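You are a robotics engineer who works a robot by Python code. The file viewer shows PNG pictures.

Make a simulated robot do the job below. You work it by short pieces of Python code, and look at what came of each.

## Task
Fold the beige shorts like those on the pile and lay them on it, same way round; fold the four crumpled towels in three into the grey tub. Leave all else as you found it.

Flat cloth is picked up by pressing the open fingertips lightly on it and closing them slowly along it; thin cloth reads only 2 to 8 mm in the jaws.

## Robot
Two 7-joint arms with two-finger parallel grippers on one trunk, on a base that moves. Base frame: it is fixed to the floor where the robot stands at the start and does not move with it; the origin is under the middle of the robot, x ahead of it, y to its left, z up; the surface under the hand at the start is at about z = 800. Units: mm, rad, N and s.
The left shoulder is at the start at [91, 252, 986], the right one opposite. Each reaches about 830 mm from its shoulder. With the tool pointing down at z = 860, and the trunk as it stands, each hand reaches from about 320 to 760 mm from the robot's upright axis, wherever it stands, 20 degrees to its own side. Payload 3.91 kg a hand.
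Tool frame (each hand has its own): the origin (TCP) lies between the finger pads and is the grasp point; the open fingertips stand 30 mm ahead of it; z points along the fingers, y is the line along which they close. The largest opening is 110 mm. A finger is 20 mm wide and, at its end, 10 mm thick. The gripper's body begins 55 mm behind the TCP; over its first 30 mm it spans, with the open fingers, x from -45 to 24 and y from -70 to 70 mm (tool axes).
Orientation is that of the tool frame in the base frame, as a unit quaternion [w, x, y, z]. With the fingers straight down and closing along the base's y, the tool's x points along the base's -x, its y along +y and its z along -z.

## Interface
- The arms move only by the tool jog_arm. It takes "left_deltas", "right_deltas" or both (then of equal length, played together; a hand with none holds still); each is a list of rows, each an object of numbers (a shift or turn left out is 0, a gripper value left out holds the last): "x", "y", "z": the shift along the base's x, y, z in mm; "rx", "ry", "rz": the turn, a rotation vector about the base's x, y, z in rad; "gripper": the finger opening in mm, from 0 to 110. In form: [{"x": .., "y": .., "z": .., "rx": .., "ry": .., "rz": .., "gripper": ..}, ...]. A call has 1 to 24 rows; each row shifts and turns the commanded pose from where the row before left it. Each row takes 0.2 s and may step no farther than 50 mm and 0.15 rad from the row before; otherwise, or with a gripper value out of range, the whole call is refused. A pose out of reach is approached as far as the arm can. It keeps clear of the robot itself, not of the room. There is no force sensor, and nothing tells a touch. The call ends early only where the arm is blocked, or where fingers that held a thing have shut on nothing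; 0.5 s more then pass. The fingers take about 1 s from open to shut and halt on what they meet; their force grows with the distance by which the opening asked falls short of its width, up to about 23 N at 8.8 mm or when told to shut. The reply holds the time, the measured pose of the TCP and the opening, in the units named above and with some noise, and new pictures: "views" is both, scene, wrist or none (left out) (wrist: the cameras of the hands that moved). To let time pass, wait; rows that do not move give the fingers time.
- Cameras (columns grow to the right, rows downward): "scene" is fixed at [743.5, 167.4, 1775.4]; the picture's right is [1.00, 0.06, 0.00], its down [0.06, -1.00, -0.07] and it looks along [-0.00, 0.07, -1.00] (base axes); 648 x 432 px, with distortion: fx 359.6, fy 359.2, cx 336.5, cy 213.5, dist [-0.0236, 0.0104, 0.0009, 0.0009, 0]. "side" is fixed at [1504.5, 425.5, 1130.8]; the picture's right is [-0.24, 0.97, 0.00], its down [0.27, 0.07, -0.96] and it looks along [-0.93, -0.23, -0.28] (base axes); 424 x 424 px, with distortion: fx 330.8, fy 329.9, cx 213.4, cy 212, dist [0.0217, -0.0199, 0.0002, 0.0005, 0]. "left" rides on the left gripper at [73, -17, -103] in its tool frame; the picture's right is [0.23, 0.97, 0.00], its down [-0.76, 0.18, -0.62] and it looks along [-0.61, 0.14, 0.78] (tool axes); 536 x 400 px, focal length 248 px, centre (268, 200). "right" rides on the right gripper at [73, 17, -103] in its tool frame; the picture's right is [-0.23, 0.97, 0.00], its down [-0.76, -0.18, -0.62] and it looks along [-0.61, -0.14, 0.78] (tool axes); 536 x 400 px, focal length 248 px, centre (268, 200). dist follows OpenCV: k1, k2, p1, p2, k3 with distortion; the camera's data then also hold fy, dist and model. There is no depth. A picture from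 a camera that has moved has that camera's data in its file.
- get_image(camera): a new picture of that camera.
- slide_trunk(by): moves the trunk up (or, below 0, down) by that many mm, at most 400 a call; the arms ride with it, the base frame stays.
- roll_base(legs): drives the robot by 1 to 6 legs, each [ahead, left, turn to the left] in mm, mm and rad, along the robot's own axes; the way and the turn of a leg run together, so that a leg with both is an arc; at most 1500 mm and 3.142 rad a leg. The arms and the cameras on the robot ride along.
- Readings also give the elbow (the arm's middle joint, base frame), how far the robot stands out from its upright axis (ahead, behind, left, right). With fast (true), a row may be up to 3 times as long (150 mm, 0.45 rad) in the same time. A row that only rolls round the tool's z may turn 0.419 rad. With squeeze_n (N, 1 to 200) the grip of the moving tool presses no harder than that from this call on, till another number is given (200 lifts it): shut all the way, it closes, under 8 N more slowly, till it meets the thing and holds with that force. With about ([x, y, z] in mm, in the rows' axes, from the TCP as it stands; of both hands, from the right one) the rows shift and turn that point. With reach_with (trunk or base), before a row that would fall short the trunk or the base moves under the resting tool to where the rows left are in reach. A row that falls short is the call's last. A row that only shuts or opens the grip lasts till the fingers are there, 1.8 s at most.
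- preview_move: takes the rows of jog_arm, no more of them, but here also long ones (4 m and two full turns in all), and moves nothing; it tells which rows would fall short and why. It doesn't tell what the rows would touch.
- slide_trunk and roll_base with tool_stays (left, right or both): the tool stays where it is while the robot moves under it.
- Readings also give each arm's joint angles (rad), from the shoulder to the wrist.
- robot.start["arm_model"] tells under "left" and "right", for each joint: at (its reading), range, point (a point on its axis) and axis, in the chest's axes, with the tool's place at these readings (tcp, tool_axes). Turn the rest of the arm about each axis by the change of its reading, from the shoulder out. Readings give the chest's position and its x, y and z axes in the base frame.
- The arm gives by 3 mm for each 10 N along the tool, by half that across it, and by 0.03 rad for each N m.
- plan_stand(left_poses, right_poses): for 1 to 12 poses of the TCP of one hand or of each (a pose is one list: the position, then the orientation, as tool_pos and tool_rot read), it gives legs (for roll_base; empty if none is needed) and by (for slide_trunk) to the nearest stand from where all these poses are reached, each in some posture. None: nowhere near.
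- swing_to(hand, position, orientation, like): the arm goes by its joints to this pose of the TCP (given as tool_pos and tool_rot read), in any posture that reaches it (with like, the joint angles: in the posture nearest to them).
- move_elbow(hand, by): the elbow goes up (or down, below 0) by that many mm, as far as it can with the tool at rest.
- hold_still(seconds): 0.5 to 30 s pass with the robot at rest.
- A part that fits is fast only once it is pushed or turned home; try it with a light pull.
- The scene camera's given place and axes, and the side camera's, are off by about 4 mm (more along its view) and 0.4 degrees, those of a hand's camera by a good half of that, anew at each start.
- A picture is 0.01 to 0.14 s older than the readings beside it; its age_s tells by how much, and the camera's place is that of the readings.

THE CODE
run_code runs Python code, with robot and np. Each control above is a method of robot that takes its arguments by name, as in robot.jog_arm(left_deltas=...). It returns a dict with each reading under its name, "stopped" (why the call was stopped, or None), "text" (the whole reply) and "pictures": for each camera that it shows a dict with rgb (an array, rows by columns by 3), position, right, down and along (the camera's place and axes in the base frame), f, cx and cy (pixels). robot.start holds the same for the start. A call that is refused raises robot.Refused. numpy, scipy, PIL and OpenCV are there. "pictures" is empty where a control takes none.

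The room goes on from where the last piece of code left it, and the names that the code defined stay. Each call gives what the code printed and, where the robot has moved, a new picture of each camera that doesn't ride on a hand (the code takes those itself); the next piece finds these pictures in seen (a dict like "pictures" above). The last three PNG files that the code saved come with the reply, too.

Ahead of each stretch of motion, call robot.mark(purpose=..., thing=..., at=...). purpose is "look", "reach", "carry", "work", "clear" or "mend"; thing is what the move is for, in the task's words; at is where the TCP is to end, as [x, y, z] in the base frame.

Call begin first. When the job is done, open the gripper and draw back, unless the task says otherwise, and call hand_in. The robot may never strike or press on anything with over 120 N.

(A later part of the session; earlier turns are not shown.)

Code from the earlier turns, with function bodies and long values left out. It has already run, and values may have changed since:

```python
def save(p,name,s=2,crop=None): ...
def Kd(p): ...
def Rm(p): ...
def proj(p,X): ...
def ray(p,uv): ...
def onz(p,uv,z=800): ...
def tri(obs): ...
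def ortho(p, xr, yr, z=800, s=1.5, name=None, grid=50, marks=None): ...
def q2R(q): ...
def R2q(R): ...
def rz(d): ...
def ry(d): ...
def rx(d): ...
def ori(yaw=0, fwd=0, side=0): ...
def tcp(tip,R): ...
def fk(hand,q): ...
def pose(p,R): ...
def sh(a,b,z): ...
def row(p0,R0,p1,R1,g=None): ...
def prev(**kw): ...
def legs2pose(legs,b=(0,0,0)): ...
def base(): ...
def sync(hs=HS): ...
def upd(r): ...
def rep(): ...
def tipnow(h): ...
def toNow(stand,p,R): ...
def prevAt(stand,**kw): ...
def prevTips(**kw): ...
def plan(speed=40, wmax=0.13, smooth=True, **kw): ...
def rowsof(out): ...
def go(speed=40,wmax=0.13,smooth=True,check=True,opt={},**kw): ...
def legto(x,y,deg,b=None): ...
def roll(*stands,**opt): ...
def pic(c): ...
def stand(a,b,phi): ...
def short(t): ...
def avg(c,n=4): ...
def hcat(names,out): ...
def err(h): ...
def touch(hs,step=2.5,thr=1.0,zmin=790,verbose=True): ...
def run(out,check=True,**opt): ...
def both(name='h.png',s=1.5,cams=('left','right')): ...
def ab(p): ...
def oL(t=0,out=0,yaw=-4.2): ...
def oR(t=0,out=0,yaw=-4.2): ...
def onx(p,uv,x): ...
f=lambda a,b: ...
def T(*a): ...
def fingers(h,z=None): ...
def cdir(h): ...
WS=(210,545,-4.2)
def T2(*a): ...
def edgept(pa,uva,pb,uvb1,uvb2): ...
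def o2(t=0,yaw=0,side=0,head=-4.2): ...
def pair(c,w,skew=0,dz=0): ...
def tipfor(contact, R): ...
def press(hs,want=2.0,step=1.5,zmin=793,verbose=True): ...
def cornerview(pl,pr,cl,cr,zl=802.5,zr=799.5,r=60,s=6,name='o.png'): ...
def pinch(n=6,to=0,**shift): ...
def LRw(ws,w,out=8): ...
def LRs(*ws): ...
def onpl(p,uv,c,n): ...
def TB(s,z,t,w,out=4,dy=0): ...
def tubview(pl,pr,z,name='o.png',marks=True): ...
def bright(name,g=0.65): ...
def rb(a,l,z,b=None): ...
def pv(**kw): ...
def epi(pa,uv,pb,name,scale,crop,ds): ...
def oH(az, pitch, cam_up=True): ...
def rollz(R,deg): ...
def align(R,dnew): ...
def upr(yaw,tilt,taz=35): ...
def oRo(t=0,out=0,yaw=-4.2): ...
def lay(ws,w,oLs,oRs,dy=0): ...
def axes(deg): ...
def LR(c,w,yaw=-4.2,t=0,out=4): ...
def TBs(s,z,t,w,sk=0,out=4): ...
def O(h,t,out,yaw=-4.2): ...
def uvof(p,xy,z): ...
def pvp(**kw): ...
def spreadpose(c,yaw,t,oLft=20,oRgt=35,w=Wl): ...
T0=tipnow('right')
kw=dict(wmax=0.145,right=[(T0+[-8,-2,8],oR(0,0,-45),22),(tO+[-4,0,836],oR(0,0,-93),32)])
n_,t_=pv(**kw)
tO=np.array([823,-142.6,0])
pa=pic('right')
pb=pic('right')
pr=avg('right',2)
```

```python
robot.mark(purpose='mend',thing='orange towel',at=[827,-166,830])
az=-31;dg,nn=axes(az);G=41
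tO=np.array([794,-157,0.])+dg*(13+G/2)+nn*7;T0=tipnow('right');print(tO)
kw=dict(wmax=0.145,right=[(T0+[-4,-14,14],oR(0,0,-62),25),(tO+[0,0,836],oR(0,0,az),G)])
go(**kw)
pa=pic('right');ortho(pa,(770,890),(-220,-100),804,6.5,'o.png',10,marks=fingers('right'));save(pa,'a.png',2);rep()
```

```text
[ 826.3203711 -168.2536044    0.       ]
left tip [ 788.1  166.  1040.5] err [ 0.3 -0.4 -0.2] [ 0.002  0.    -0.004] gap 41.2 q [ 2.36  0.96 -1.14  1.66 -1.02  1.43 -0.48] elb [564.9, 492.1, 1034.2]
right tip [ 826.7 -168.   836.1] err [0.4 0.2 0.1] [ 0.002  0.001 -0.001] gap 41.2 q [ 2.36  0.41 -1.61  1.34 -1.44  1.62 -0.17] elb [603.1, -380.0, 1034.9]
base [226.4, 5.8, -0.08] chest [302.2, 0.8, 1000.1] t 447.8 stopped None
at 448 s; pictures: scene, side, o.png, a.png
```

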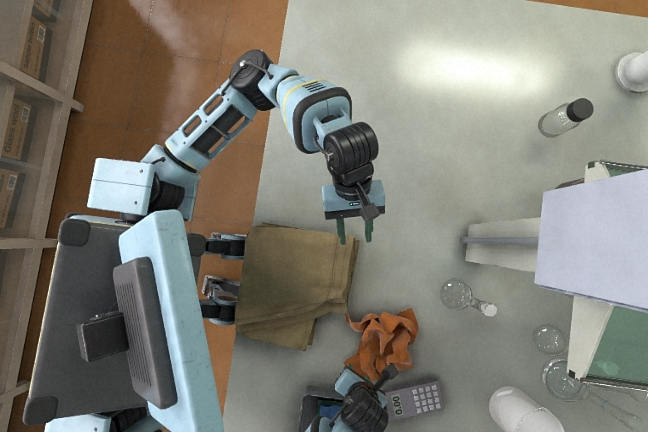

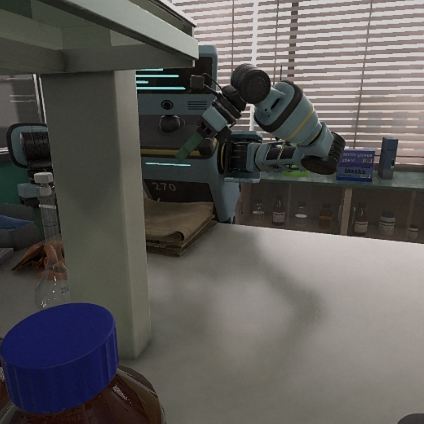

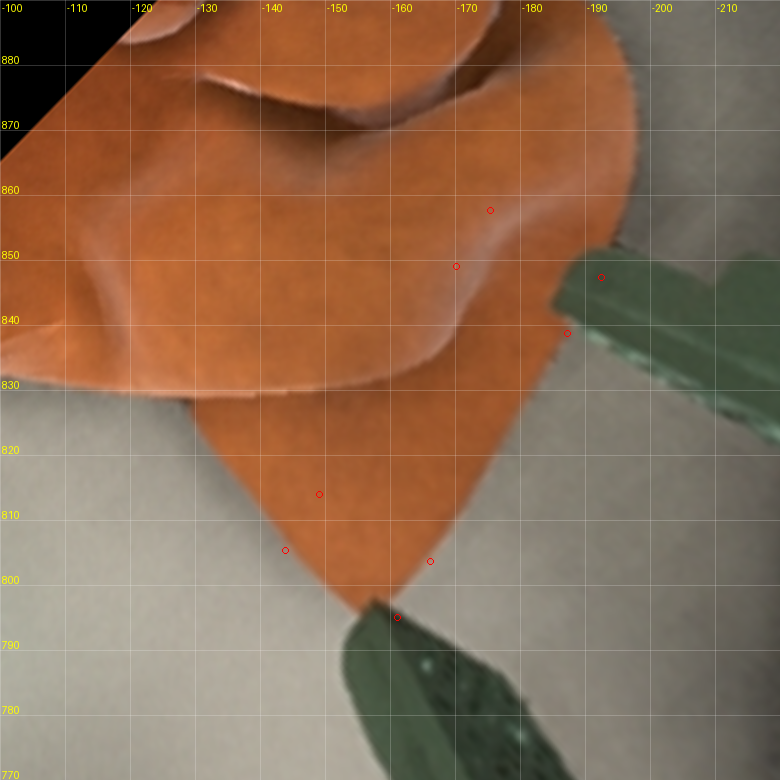

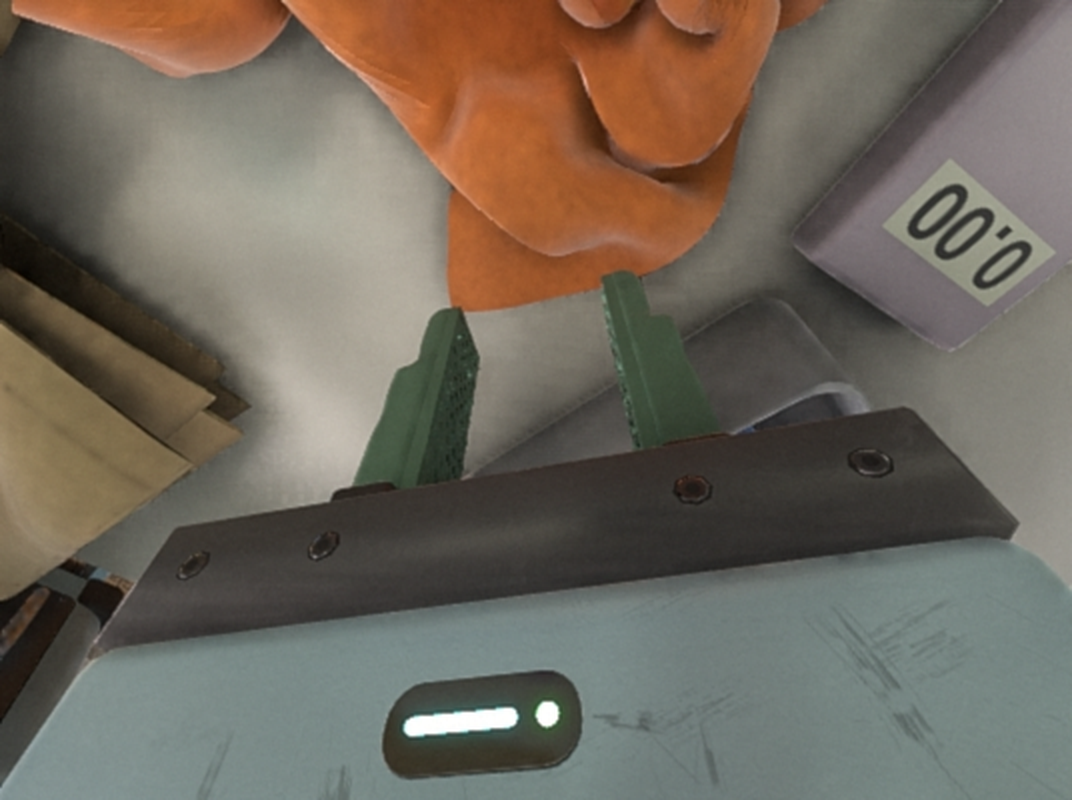

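```python
az=-33;dg,nn=axes(az)
tO=np.array([794.5,-157,0.])+dg*(14+G/2)+nn*8
go(speed=[12,8],right=[(tO+[0,0,818],oR(0,0,az)),(tO+[0,0,798],)])
press(['right'],want=2.8)
pa=pic('right')
pinch(n=4,to=22,right=[0,0,0])
rep();pb=pic('right');save(np.concatenate([pa['rgb'][40:260,150:400],pb['rgb'][40:260,150:400]],1),'a.png',3)
```

```text
{'right': (796.6, 2.8)}
left tip [ 787.7  166.2 1040.9] err [-0.1 -0.2  0.1] [ 0.002 -0.    -0.006] gap 41.2 q [ 2.36  0.96 -1.14  1.66 -1.02  1.43 -0.48] elb [564.9, 492.1, 1034.2]
right tip [ 827.7 -168.6  799.4] err [-0.1  0.4  2.8] [ 0.003 -0.001 -0.002] gap 22.0 q [ 2.3   0.42 -1.63  1.35 -1.48  1.57 -0.13] elb [605.1, -382.8, 1015.9]
base [226.4, 5.8, -0.078] chest [301.8, 1.0, 1000.2] t 451.4 stopped None
at 451 s; pictures: scene, side, a.png
```

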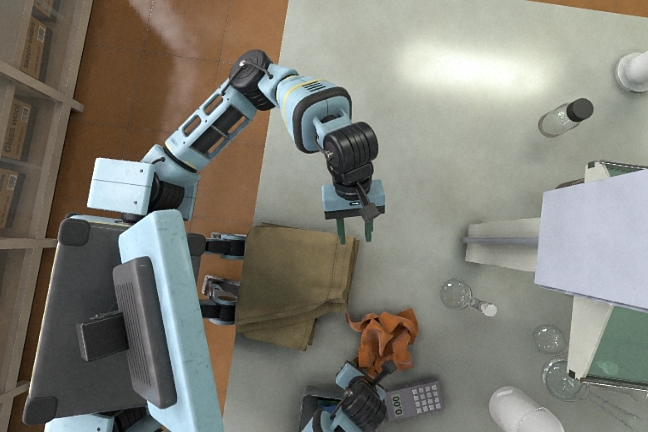

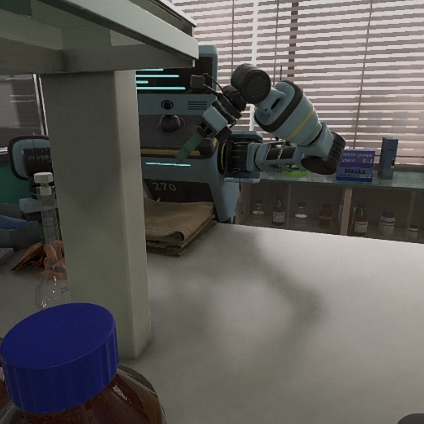

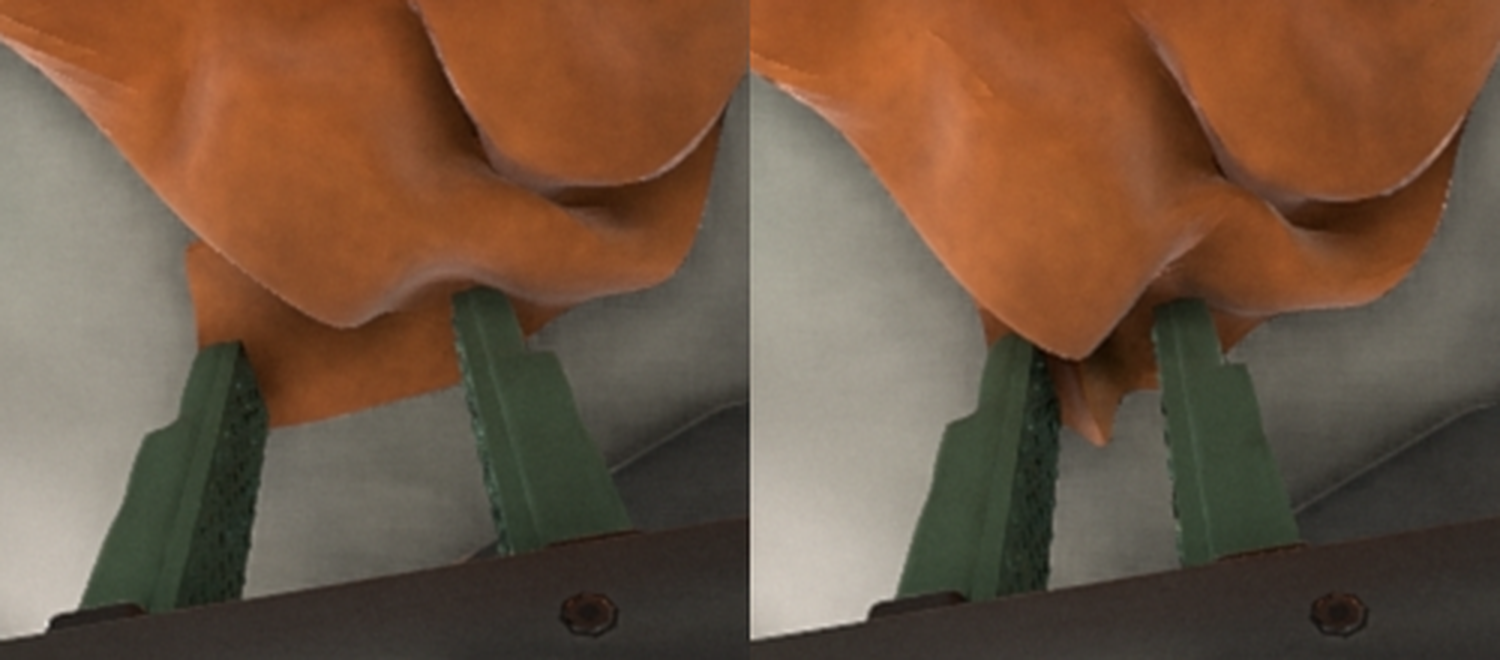

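```python
pinch(n=4,to=0,right=[0,0,0])
robot.mark(purpose='carry',thing='orange towel',at=list(rb(650,-60,1260)))
try: go(speed=12,right=[(tipnow('right')+[0,0,40],)])
except RuntimeError as e: print(e)
rep();pb=pic('right');save(pb,'a.png',2)
path=[([850,-130,960],oR(3,4,-20)),([875,-105,1100],oR(18,14,-8)),(rb(655,-45,1240),oR(42,20,-4))]
print(np.round(path[-1][0]),pv(right=path))
```

```text
left tip [ 787.8  166.1 1040.9] err [ 0.  -0.3  0.1] [ 0.002 -0.    -0.006] gap 41.2 q [ 2.36  0.96 -1.14  1.66 -1.02  1.43 -0.48] elb [564.9, 492.1, 1034.2]
right tip [ 827.7 -168.9  836.7] err [-0.2  0.3  0.1] [-0.003 -0.004 -0.002] gap 2.8 q [ 2.35  0.41 -1.6   1.34 -1.45  1.63 -0.14] elb [602.9, -380.0, 1033.9]
base [226.3, 5.8, -0.078] chest [302.0, 1.0, 1000.1] t 459.2 stopped None
[ 876.  -90. 1240.] (11, 'every row is in reach')
at 459 s; pictures: scene, side, a.png
```

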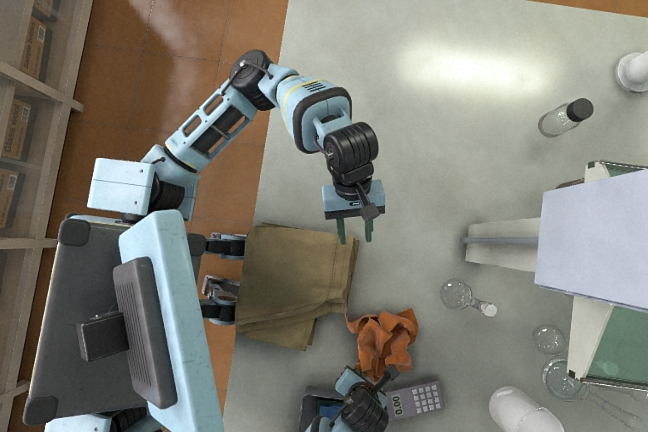

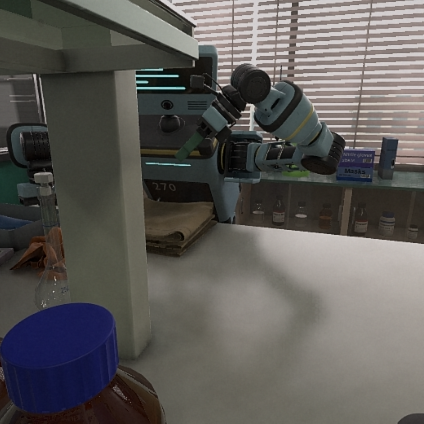

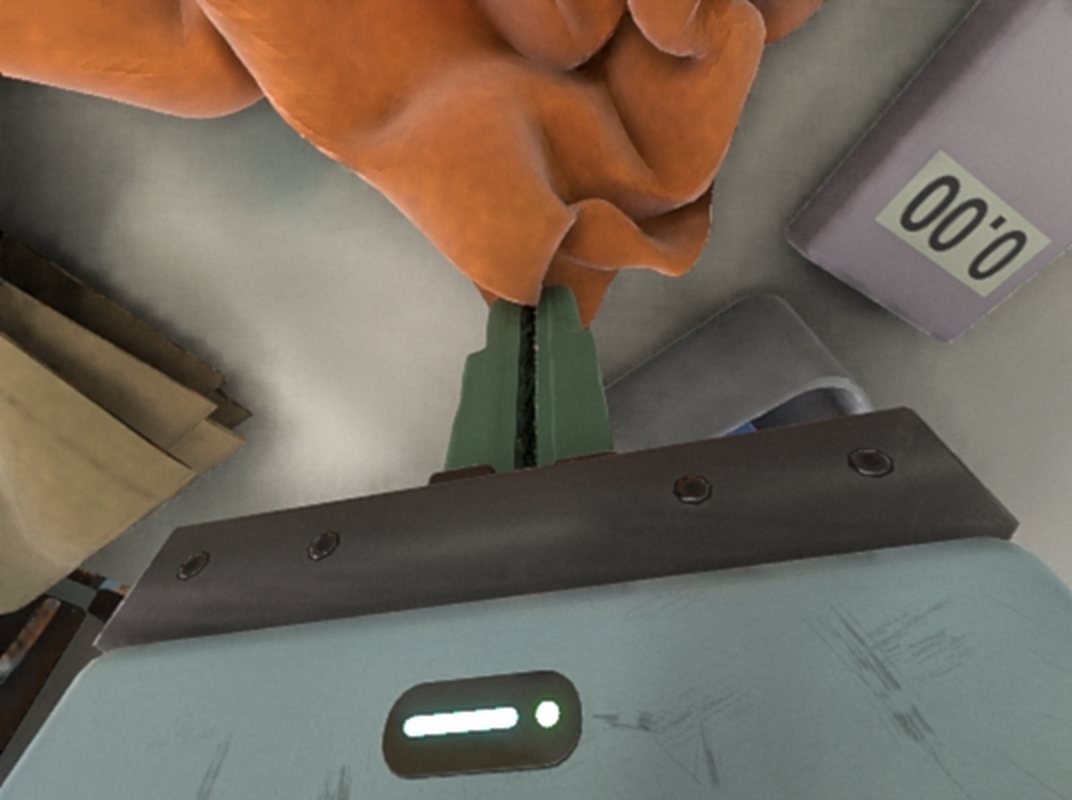

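```python
path=[([850,-130,960],oR(3,4,-20)),([875,-105,1110],oR(20,14,-8)),(rb(660,-45,1290),oR(54,22,-4))]
n_,t_=pv(right=path);print(n_,t_)
if 'every row' in t_:
    go(speed=[30,38,34],right=path);rep();ps_=both('h.png',1.5)
```

```text
12 every row is in reach
left tip [ 788.   166.1 1040.6] err [ 0.2 -0.3 -0.2] [ 0.002 -0.    -0.006] gap 41.2 q [ 2.36  0.96 -1.14  1.66 -1.02  1.43 -0.48] elb [565.1, 491.8, 1033.0]
right tip [ 880.8  -90.4 1290.4] err [-0.1  0.2  0.4] [-0.002 -0.002 -0.003] gap 2.8 q [ 2.84  0.22 -1.17  0.95 -1.7   1.41 -0.93] elb [554.2, -315.0, 1192.9]
base [226.3, 5.8, -0.078] chest [302.2, 0.9, 999.8] t 462.5 stopped None
at 463 s; pictures: scene, side, h.png
```

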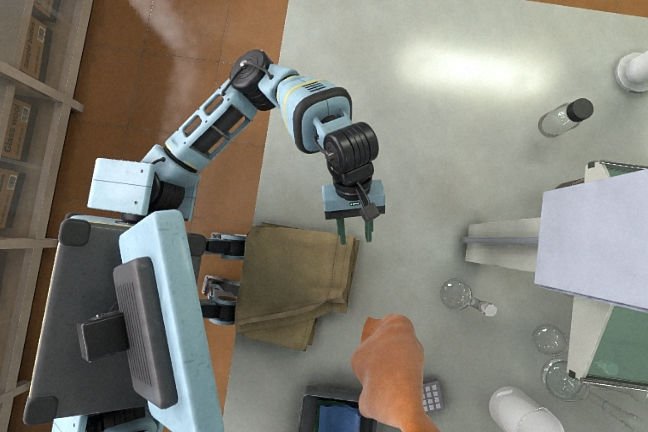

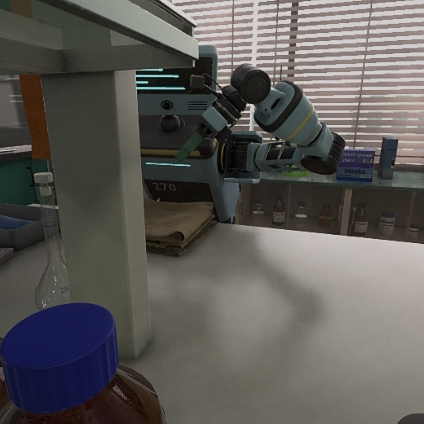

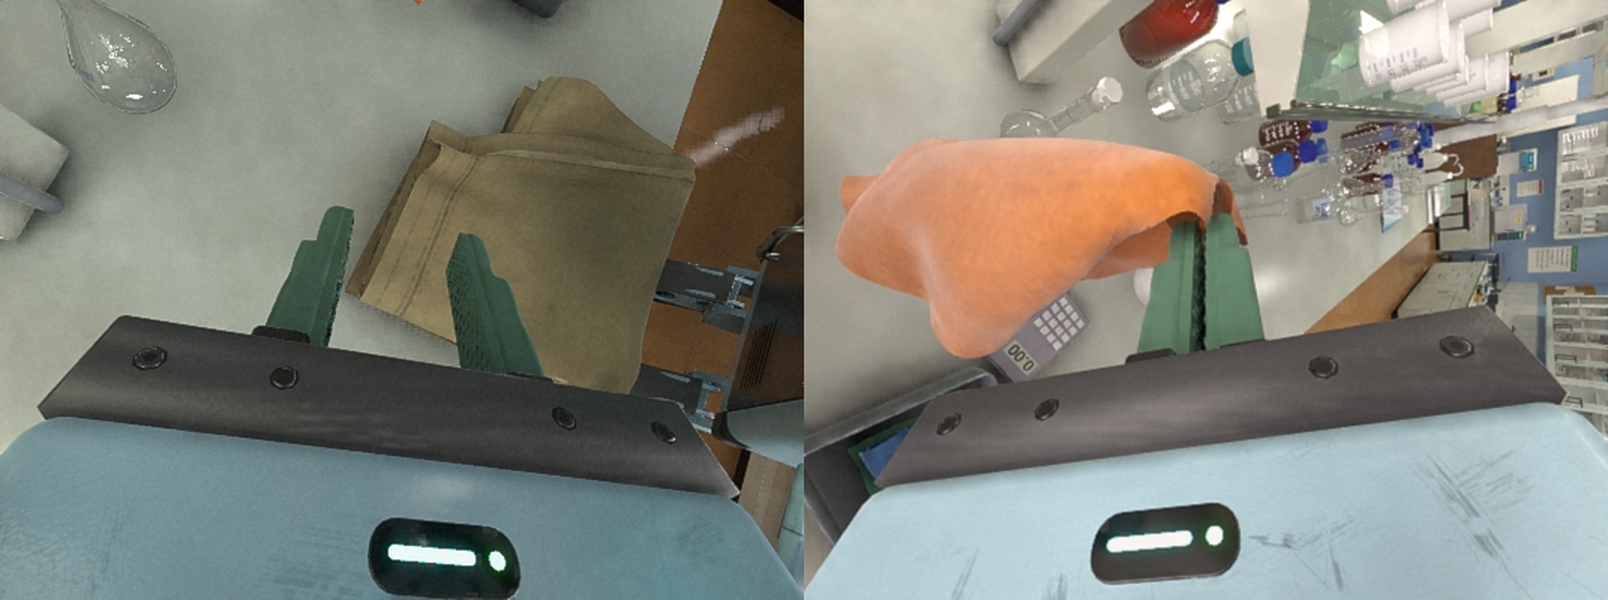

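```python
robot.mark(purpose='carry',thing='orange towel',at=[865,450,1305])
r=roll(WS)
rep()
pd=pic('side');ps=pic('scene');pr=pic('right')
save(pd,'side.png',6,(240,0,390,270));bright('side.png',0.7)
save(ps,'a.png',7,(330,0,460,170));bright('a.png',0.9);save(pr,'b.png',3,(0,60,330,280))
```

```text
left tip [ 769.9  706.4 1040.8] err [0. 0. 0.] [0. 0. 0.] gap 41.2 q [ 2.36  0.96 -1.14  1.66 -1.02  1.43 -0.48] elb [544.2, 1030.0, 1032.9]
right tip [ 864.3  450.2 1290.3] err [0. 0. 0.] [0. 0. 0.] gap 2.8 q [ 2.84  0.21 -1.17  0.95 -1.7   1.42 -0.93] elb [540.1, 223.0, 1192.9]
base [210.0, 540.9, -0.068] chest [285.1, 537.3, 999.7] t 468.1 stopped None
at 468 s; pictures: scene, side, side.png, a.png, b.png
```

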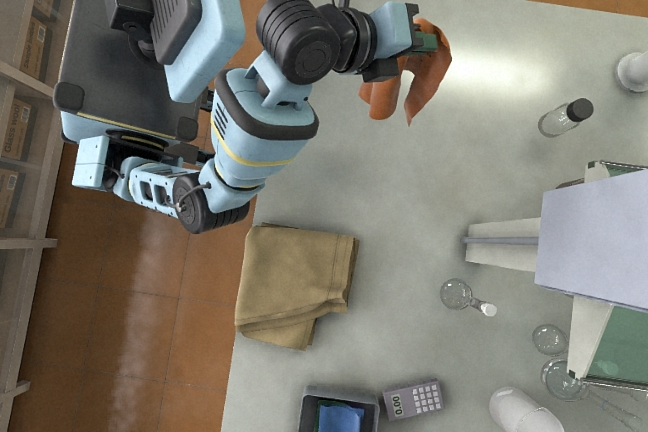

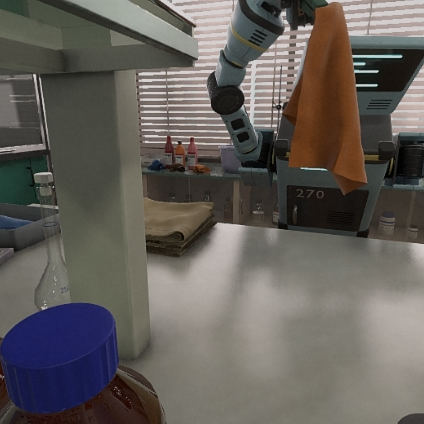

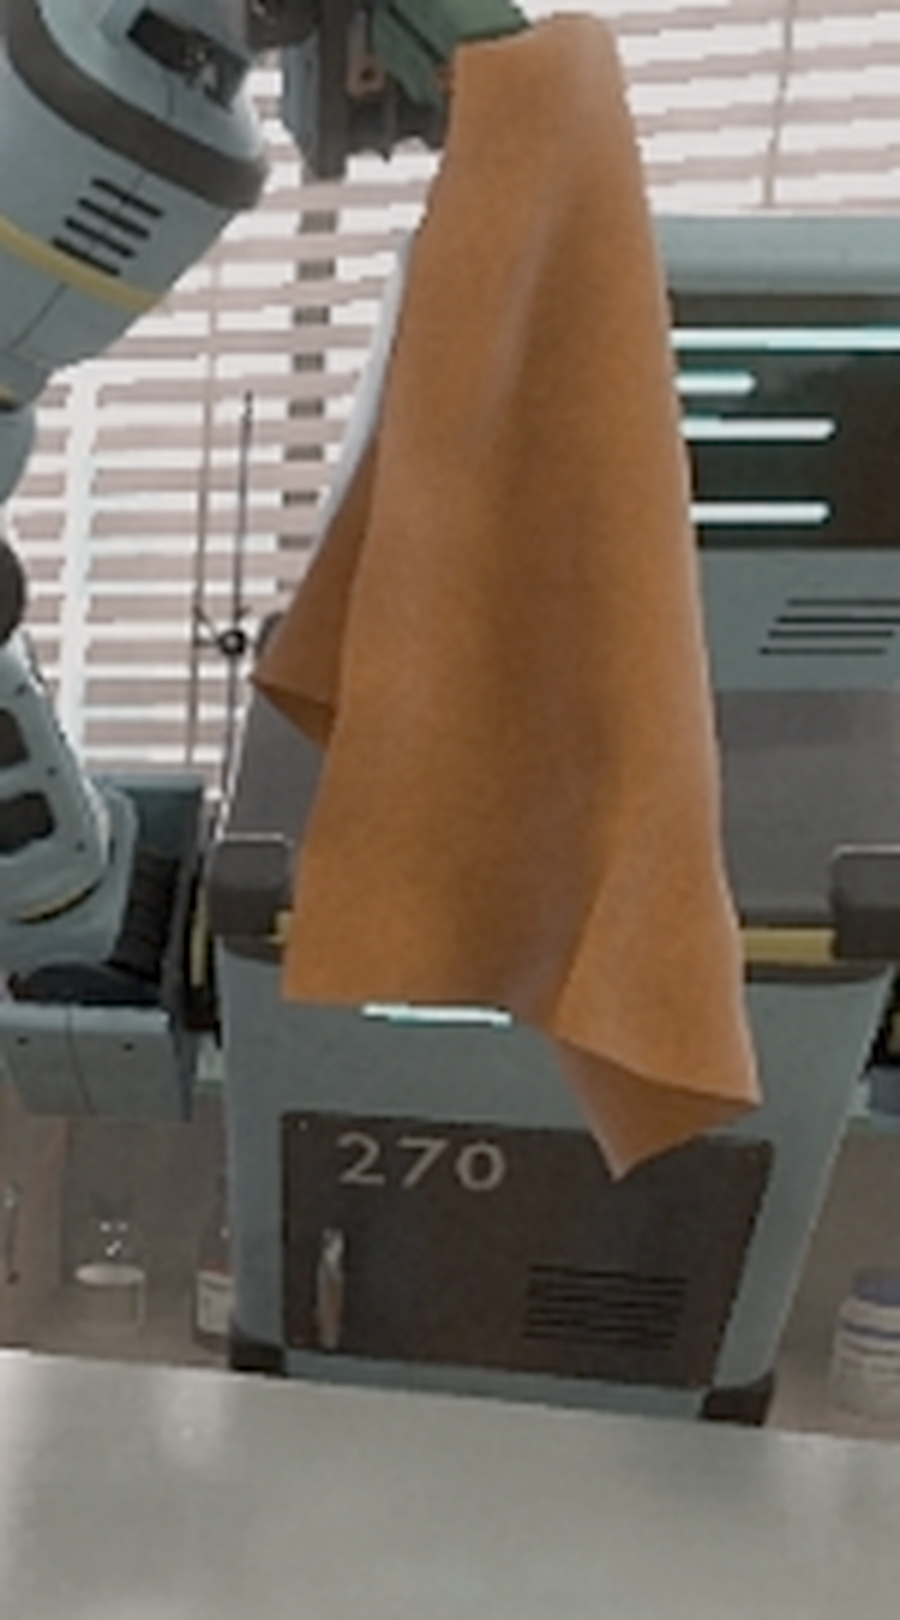

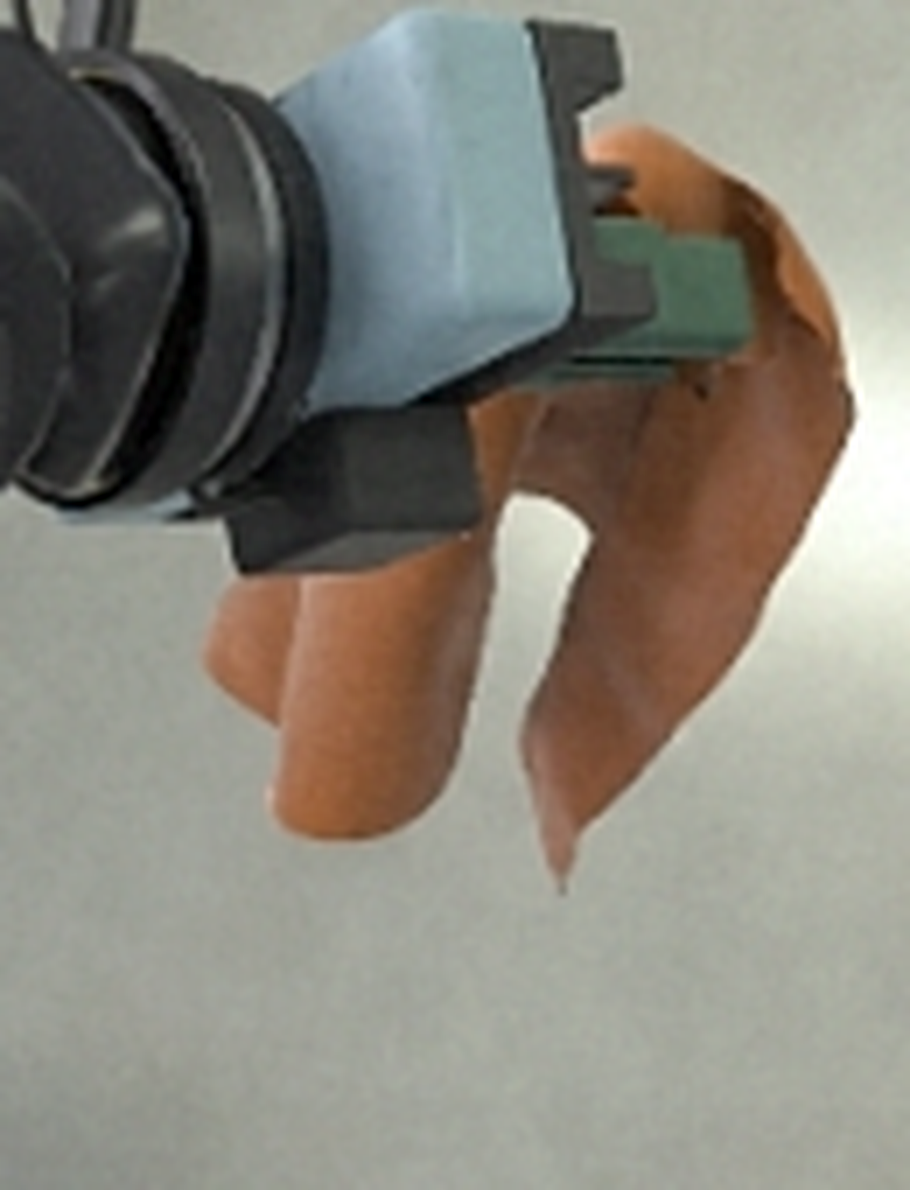

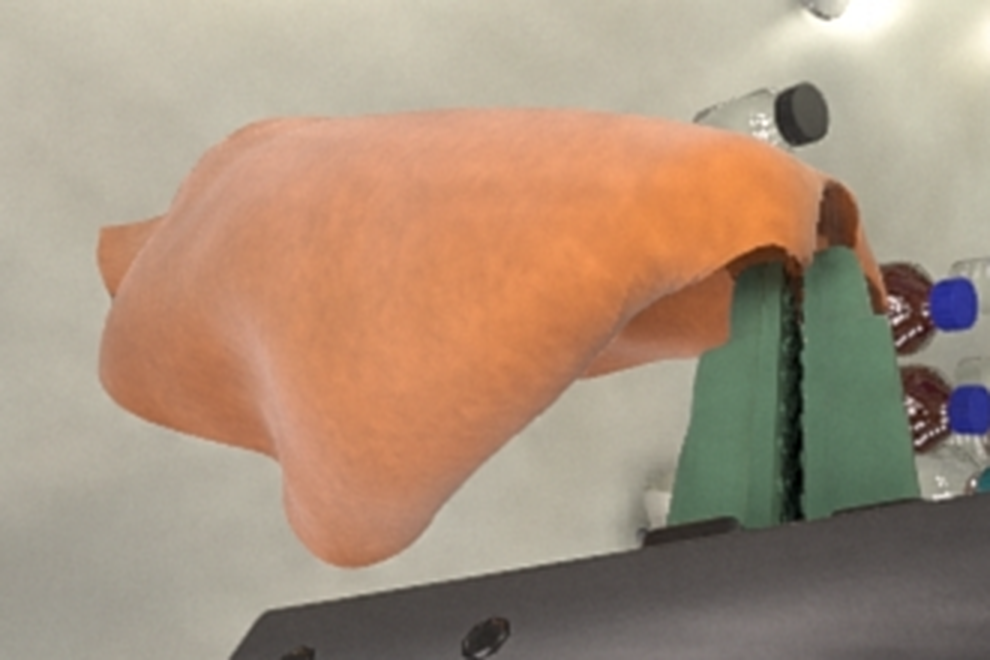

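```python
import inspect
ps=avg('scene');pd=avg('side');pl=pic('left');pr=pic('right')
save(pd,'a.png',4,(200,0,424,300));save(ps,'b.png',4.5,(300,0,480,230));hcat(['a.png','b.png'],'c.png')
save(np.concatenate([pl['rgb'],pr['rgb']],1),'h.png',1.6);bright('h.png',0.75)
rep()
```

```text
left tip [ 769.9  706.4 1040.8] err [0. 0. 0.] [0. 0. 0.] gap 41.2 q [ 2.36  0.96 -1.14  1.66 -1.02  1.43 -0.48] elb [544.2, 1030.0, 1032.9]
right tip [ 864.3  450.2 1290.3] err [0. 0. 0.] [0. 0. 0.] gap 2.8 q [ 2.84  0.21 -1.17  0.95 -1.7   1.42 -0.93] elb [540.1, 223.0, 1192.9]
base [210.0, 540.9, -0.068] chest [285.1, 537.3, 999.7] t 468.1 stopped None
at 471 s; pictures: c.png, h.png
```

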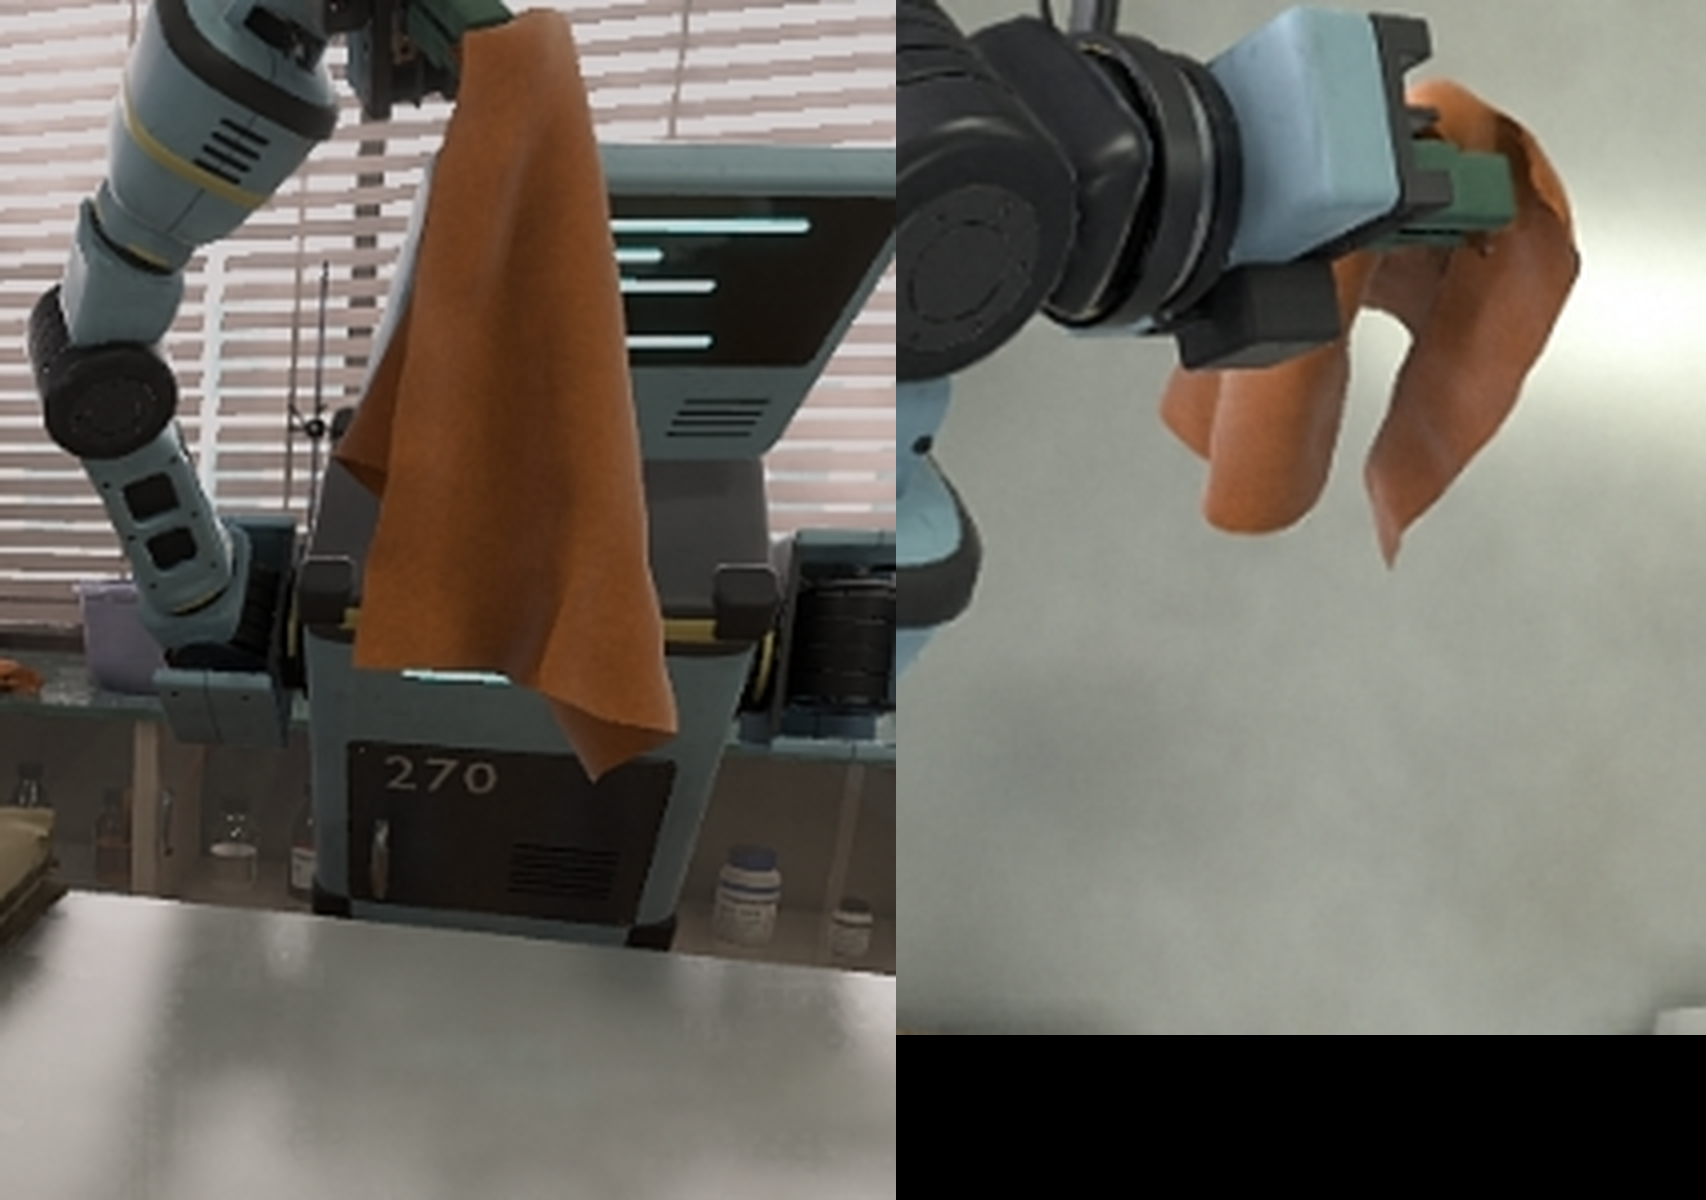

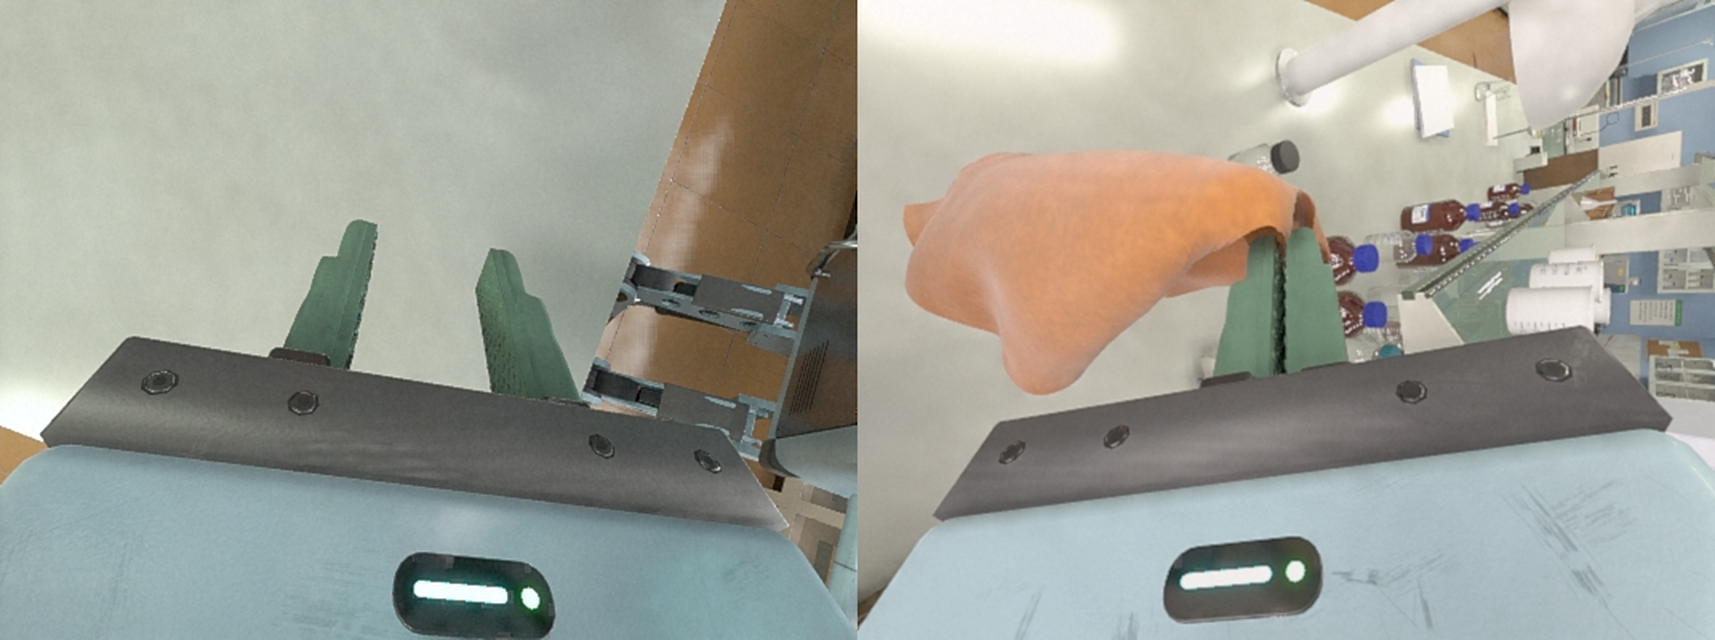

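```python
fr=[]
import time
for i in range(6):
    a=pic('side');b=pic('scene');fr.append((a,b))
A=np.concatenate([f[0]['rgb'][0:230,260:400] for f in fr],1);B=np.concatenate([f[1]['rgb'][0:150,330:470] for f in fr],1)
save(np.concatenate([A,B],0),'c.png',2.2)
print([f[0].get('age_s') for f in fr])
```

```text
[0.114, 0.114, 0.114, 0.114, 0.114, 0.114]
at 471 s; pictures: c.png
```

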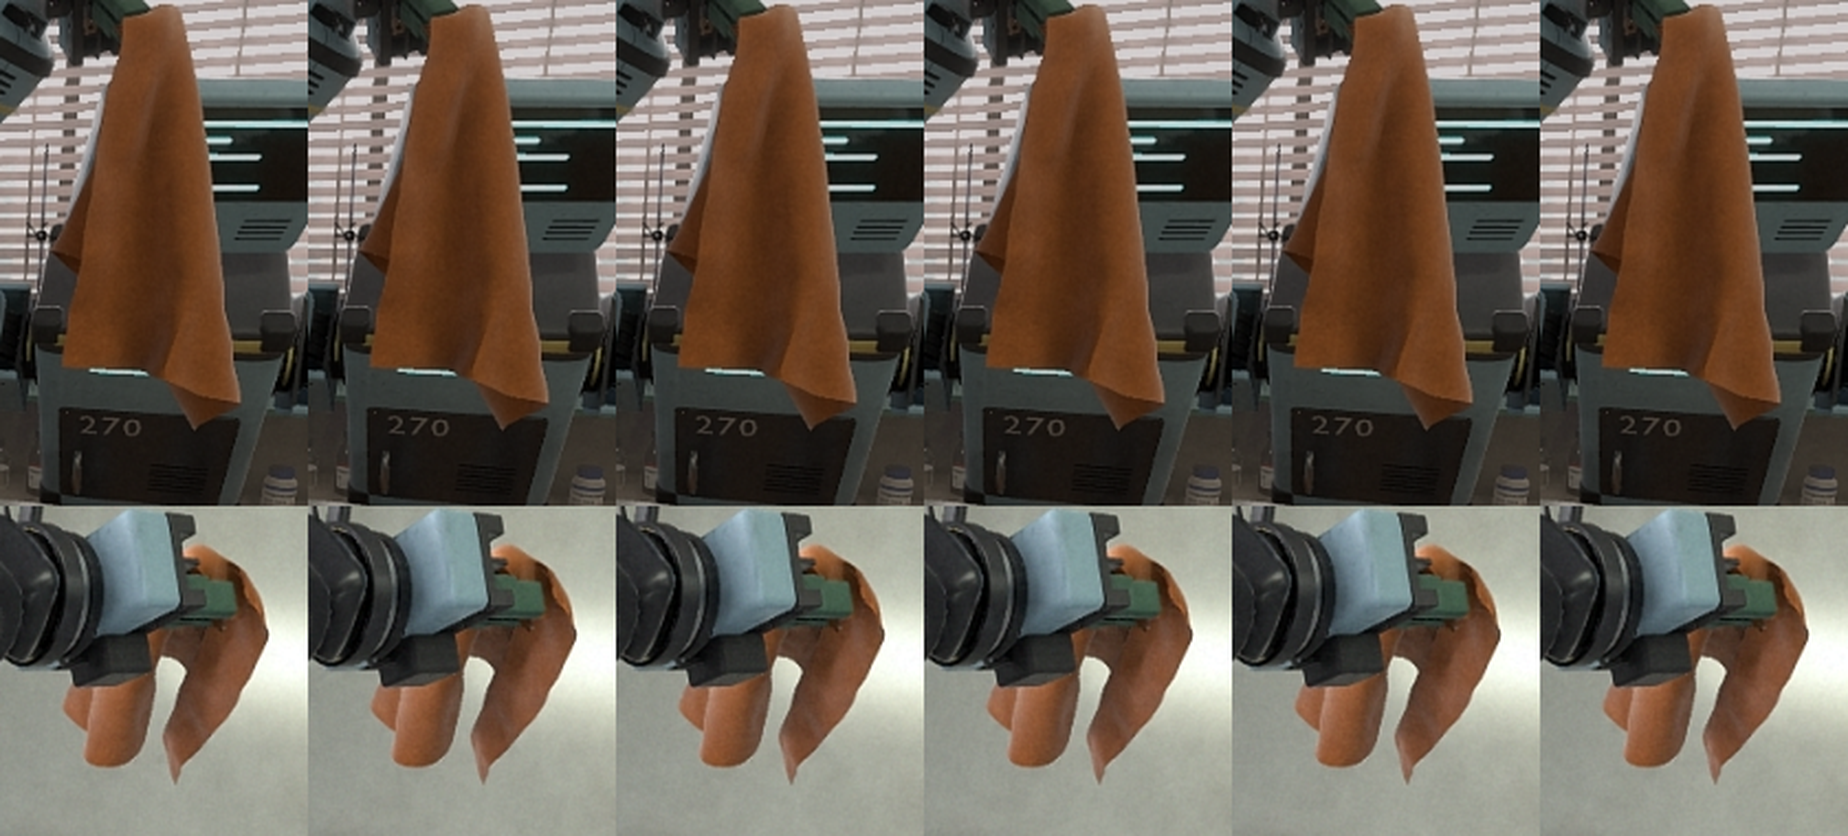

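```python
S_=lambda x,y:(pd,(x,y),4,(200,0));C_=lambda x,y:(ps,(x-896,y),4.5,(300,0))
print('far corner',T2(S_(355,665),C_(1391,570)))
print('near lobe',T2(S_(335,457),C_(1250,533)))
print('near tip',T2(S_(335,457),C_(1160,408)))
print('bottom?',T2(S_(595,780),C_(1160,408)),T2(S_(595,780),C_(1365,308)),T2(S_(677,730),C_(1445,80)))
R_=lambda x,y:(pr,(x-857.6,y),1.6,(0,0))
for nm,xy in dict(a=(1043,393),b=(905,205),c=(907,285)).items():
    print(nm,T2(S_(355,665),R_(*xy)),T2(S_(335,457),R_(*xy)),T2(S_(595,780),R_(*xy)))
    print(nm,T2(C_(1391,570),R_(*xy)),T2(C_(1250,533),R_(*xy)),T2(C_(1160,408),R_(*xy)))
print(pr['position'],pr['along'],pr['right'],pr['down'])
save(pr,'h.png',3.5,(0,60,340,280))
```

```text
far corner (array([ 881.4,  410.9, 1042.3]), [(-1.6, 0.4), (0.1, -1.5)])
near lobe (array([ 806.2,  392.9, 1134.2]), [(-1.7, 0.6), (0.1, -1.9)])
near tip (array([ 766.9,  413.2, 1143.5]), [(9.5, -4.0), (-0.5, 11.8)])
bottom? (array([773.8, 525.4, 966.2]), [(-6.8, 2.1), (0.8, -6.3)]) (array([868.5, 537.4, 998.9]), [(8.5, -3.2), (-1.1, 7.3)]) (array([ 886.4,  590.7, 1045.4]), [(27.0, -13.6), (-5.2, 24.4)])
a (array([ 818.7,  392.8, 1040.2]), [(-9.8, -3.2), (-8.2, -14.5)]) (array([ 801.8,  397.5, 1134.9]), [(0.8, 0.2), (1.0, 1.5)]) (array([ 838. ,  447. , 1009.1]), [(-43.1, -14.0), (-18.6, -60.8)])
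a (array([ 839.4,  387.1, 1099.7]), [(-16.3, -0.1), (29.0, -13.1)]) (array([ 806.3,  394.4, 1118.3]), [(-0.8, 0.1), (1.6, -1.0)]) (array([ 777. ,  415.4, 1197.9]), [(7.7, -1.5), (-18.4, 12.8)])
b (array([ 800.7,  467.3, 1039.5]), [(28.2, -2.9), (29.6, 51.3)]) (array([ 787.4,  451.8, 1143. ]), [(29.3, -4.0), (41.8, 71.9)]) (array([807.6, 532.5, 978.8]), [(-0.4, 0.0), (-0.2, -0.6)])
b (array([912.1, 570.2, 591.3]), [(-15.8, -5.2), (30.9, 1.8)]) (array([863.5, 591.2, 550.5]), [(0.0, -0.0), (-0.0, 0.0)]) (array([793.4, 530.9, 936.1]), [(8.3, -2.6), (-16.6, 8.6)])
c (array([ 781.4,  444.1, 1029.4]), [(15.7, 0.4), (16.9, 27.4)]) (array([ 774.5,  435.4, 1135.6]), [(20.3, -0.1), (30.4, 46.7)]) (array([789.4, 506. , 975.4]), [(-15.4, -1.0), (-8.8, -24.5)])
c (array([843.1, 457.4, 945.8]), [(-23.5, -9.0), (55.1, -0.6)]) (array([811.1, 475.8, 886.1]), [(-7.7, -0.8), (16.5, -3.6)]) (array([ 774.6,  475.8, 1048.9]), [(2.3, -0.1), (-5.8, 2.1)])
[ 753.4  474.6 1392.3] [ 0.6688 -0.3142 -0.6738] [ 0.6261 -0.2508  0.7383] [-0.4009 -0.9156  0.0291]
at 471 s; pictures: h.png
```

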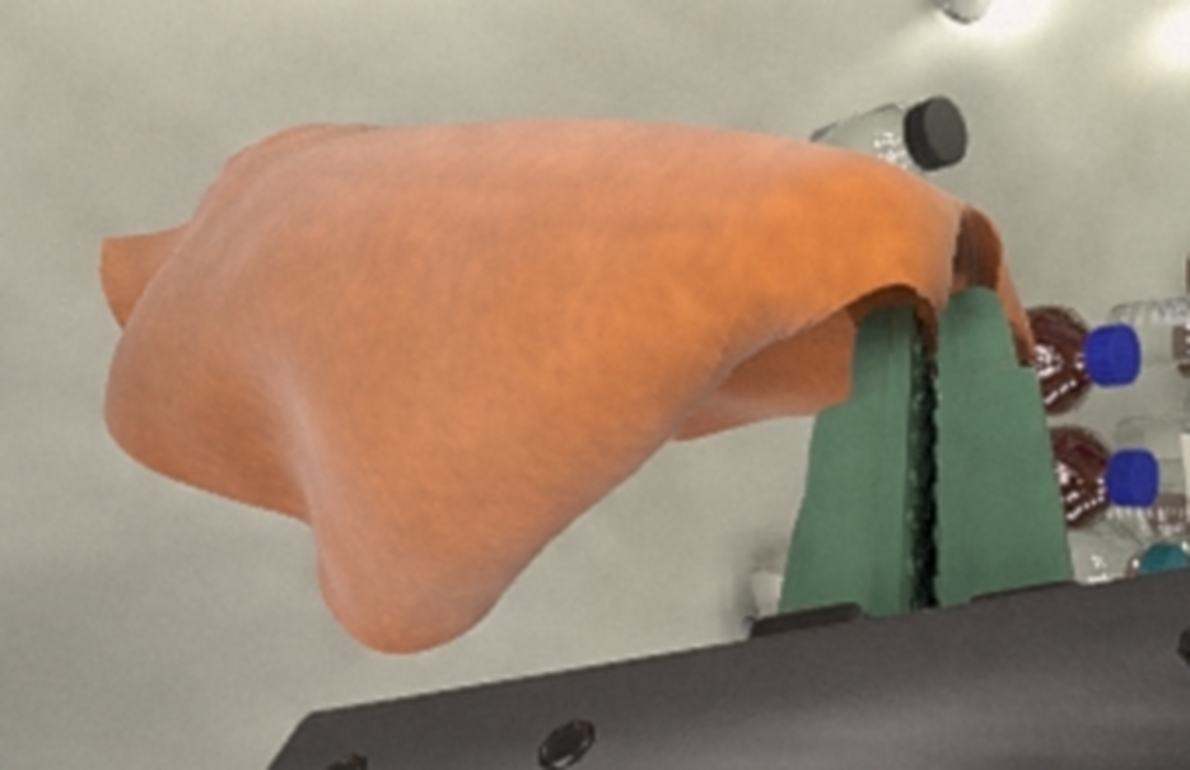

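```python
ps=avg('scene',8);pd=avg('side',8);pr=avg('right',4)
save(pd,'a.png',6,(270,0,390,210));save(ps,'b.png',8,(345,0,465,140));bright('a.png',0.6);bright('b.png',0.7);hcat(['a.png','b.png'],'c.png')
save(pr,'h.png',7,(170,90,320,240))
print(proj(pd,tipnow('right')),proj(ps,tipnow('right')),(proj(pd,tipnow('right'))-[270,0])*6,(proj(ps,tipnow('right'))-[345,0])*8+[720,0])
print((proj(pr,[881.4,410.9,1042.3])-[0,60])*3.5)
```

```text
[[321.59891682  15.6753273 ]] [[435.17180491  42.37460153]] [[309.5935009   94.05196378]] [[1441.37443928  338.99681222]]
[[526.08359369 481.98189865]]
at 471 s; pictures: c.png, h.png
```

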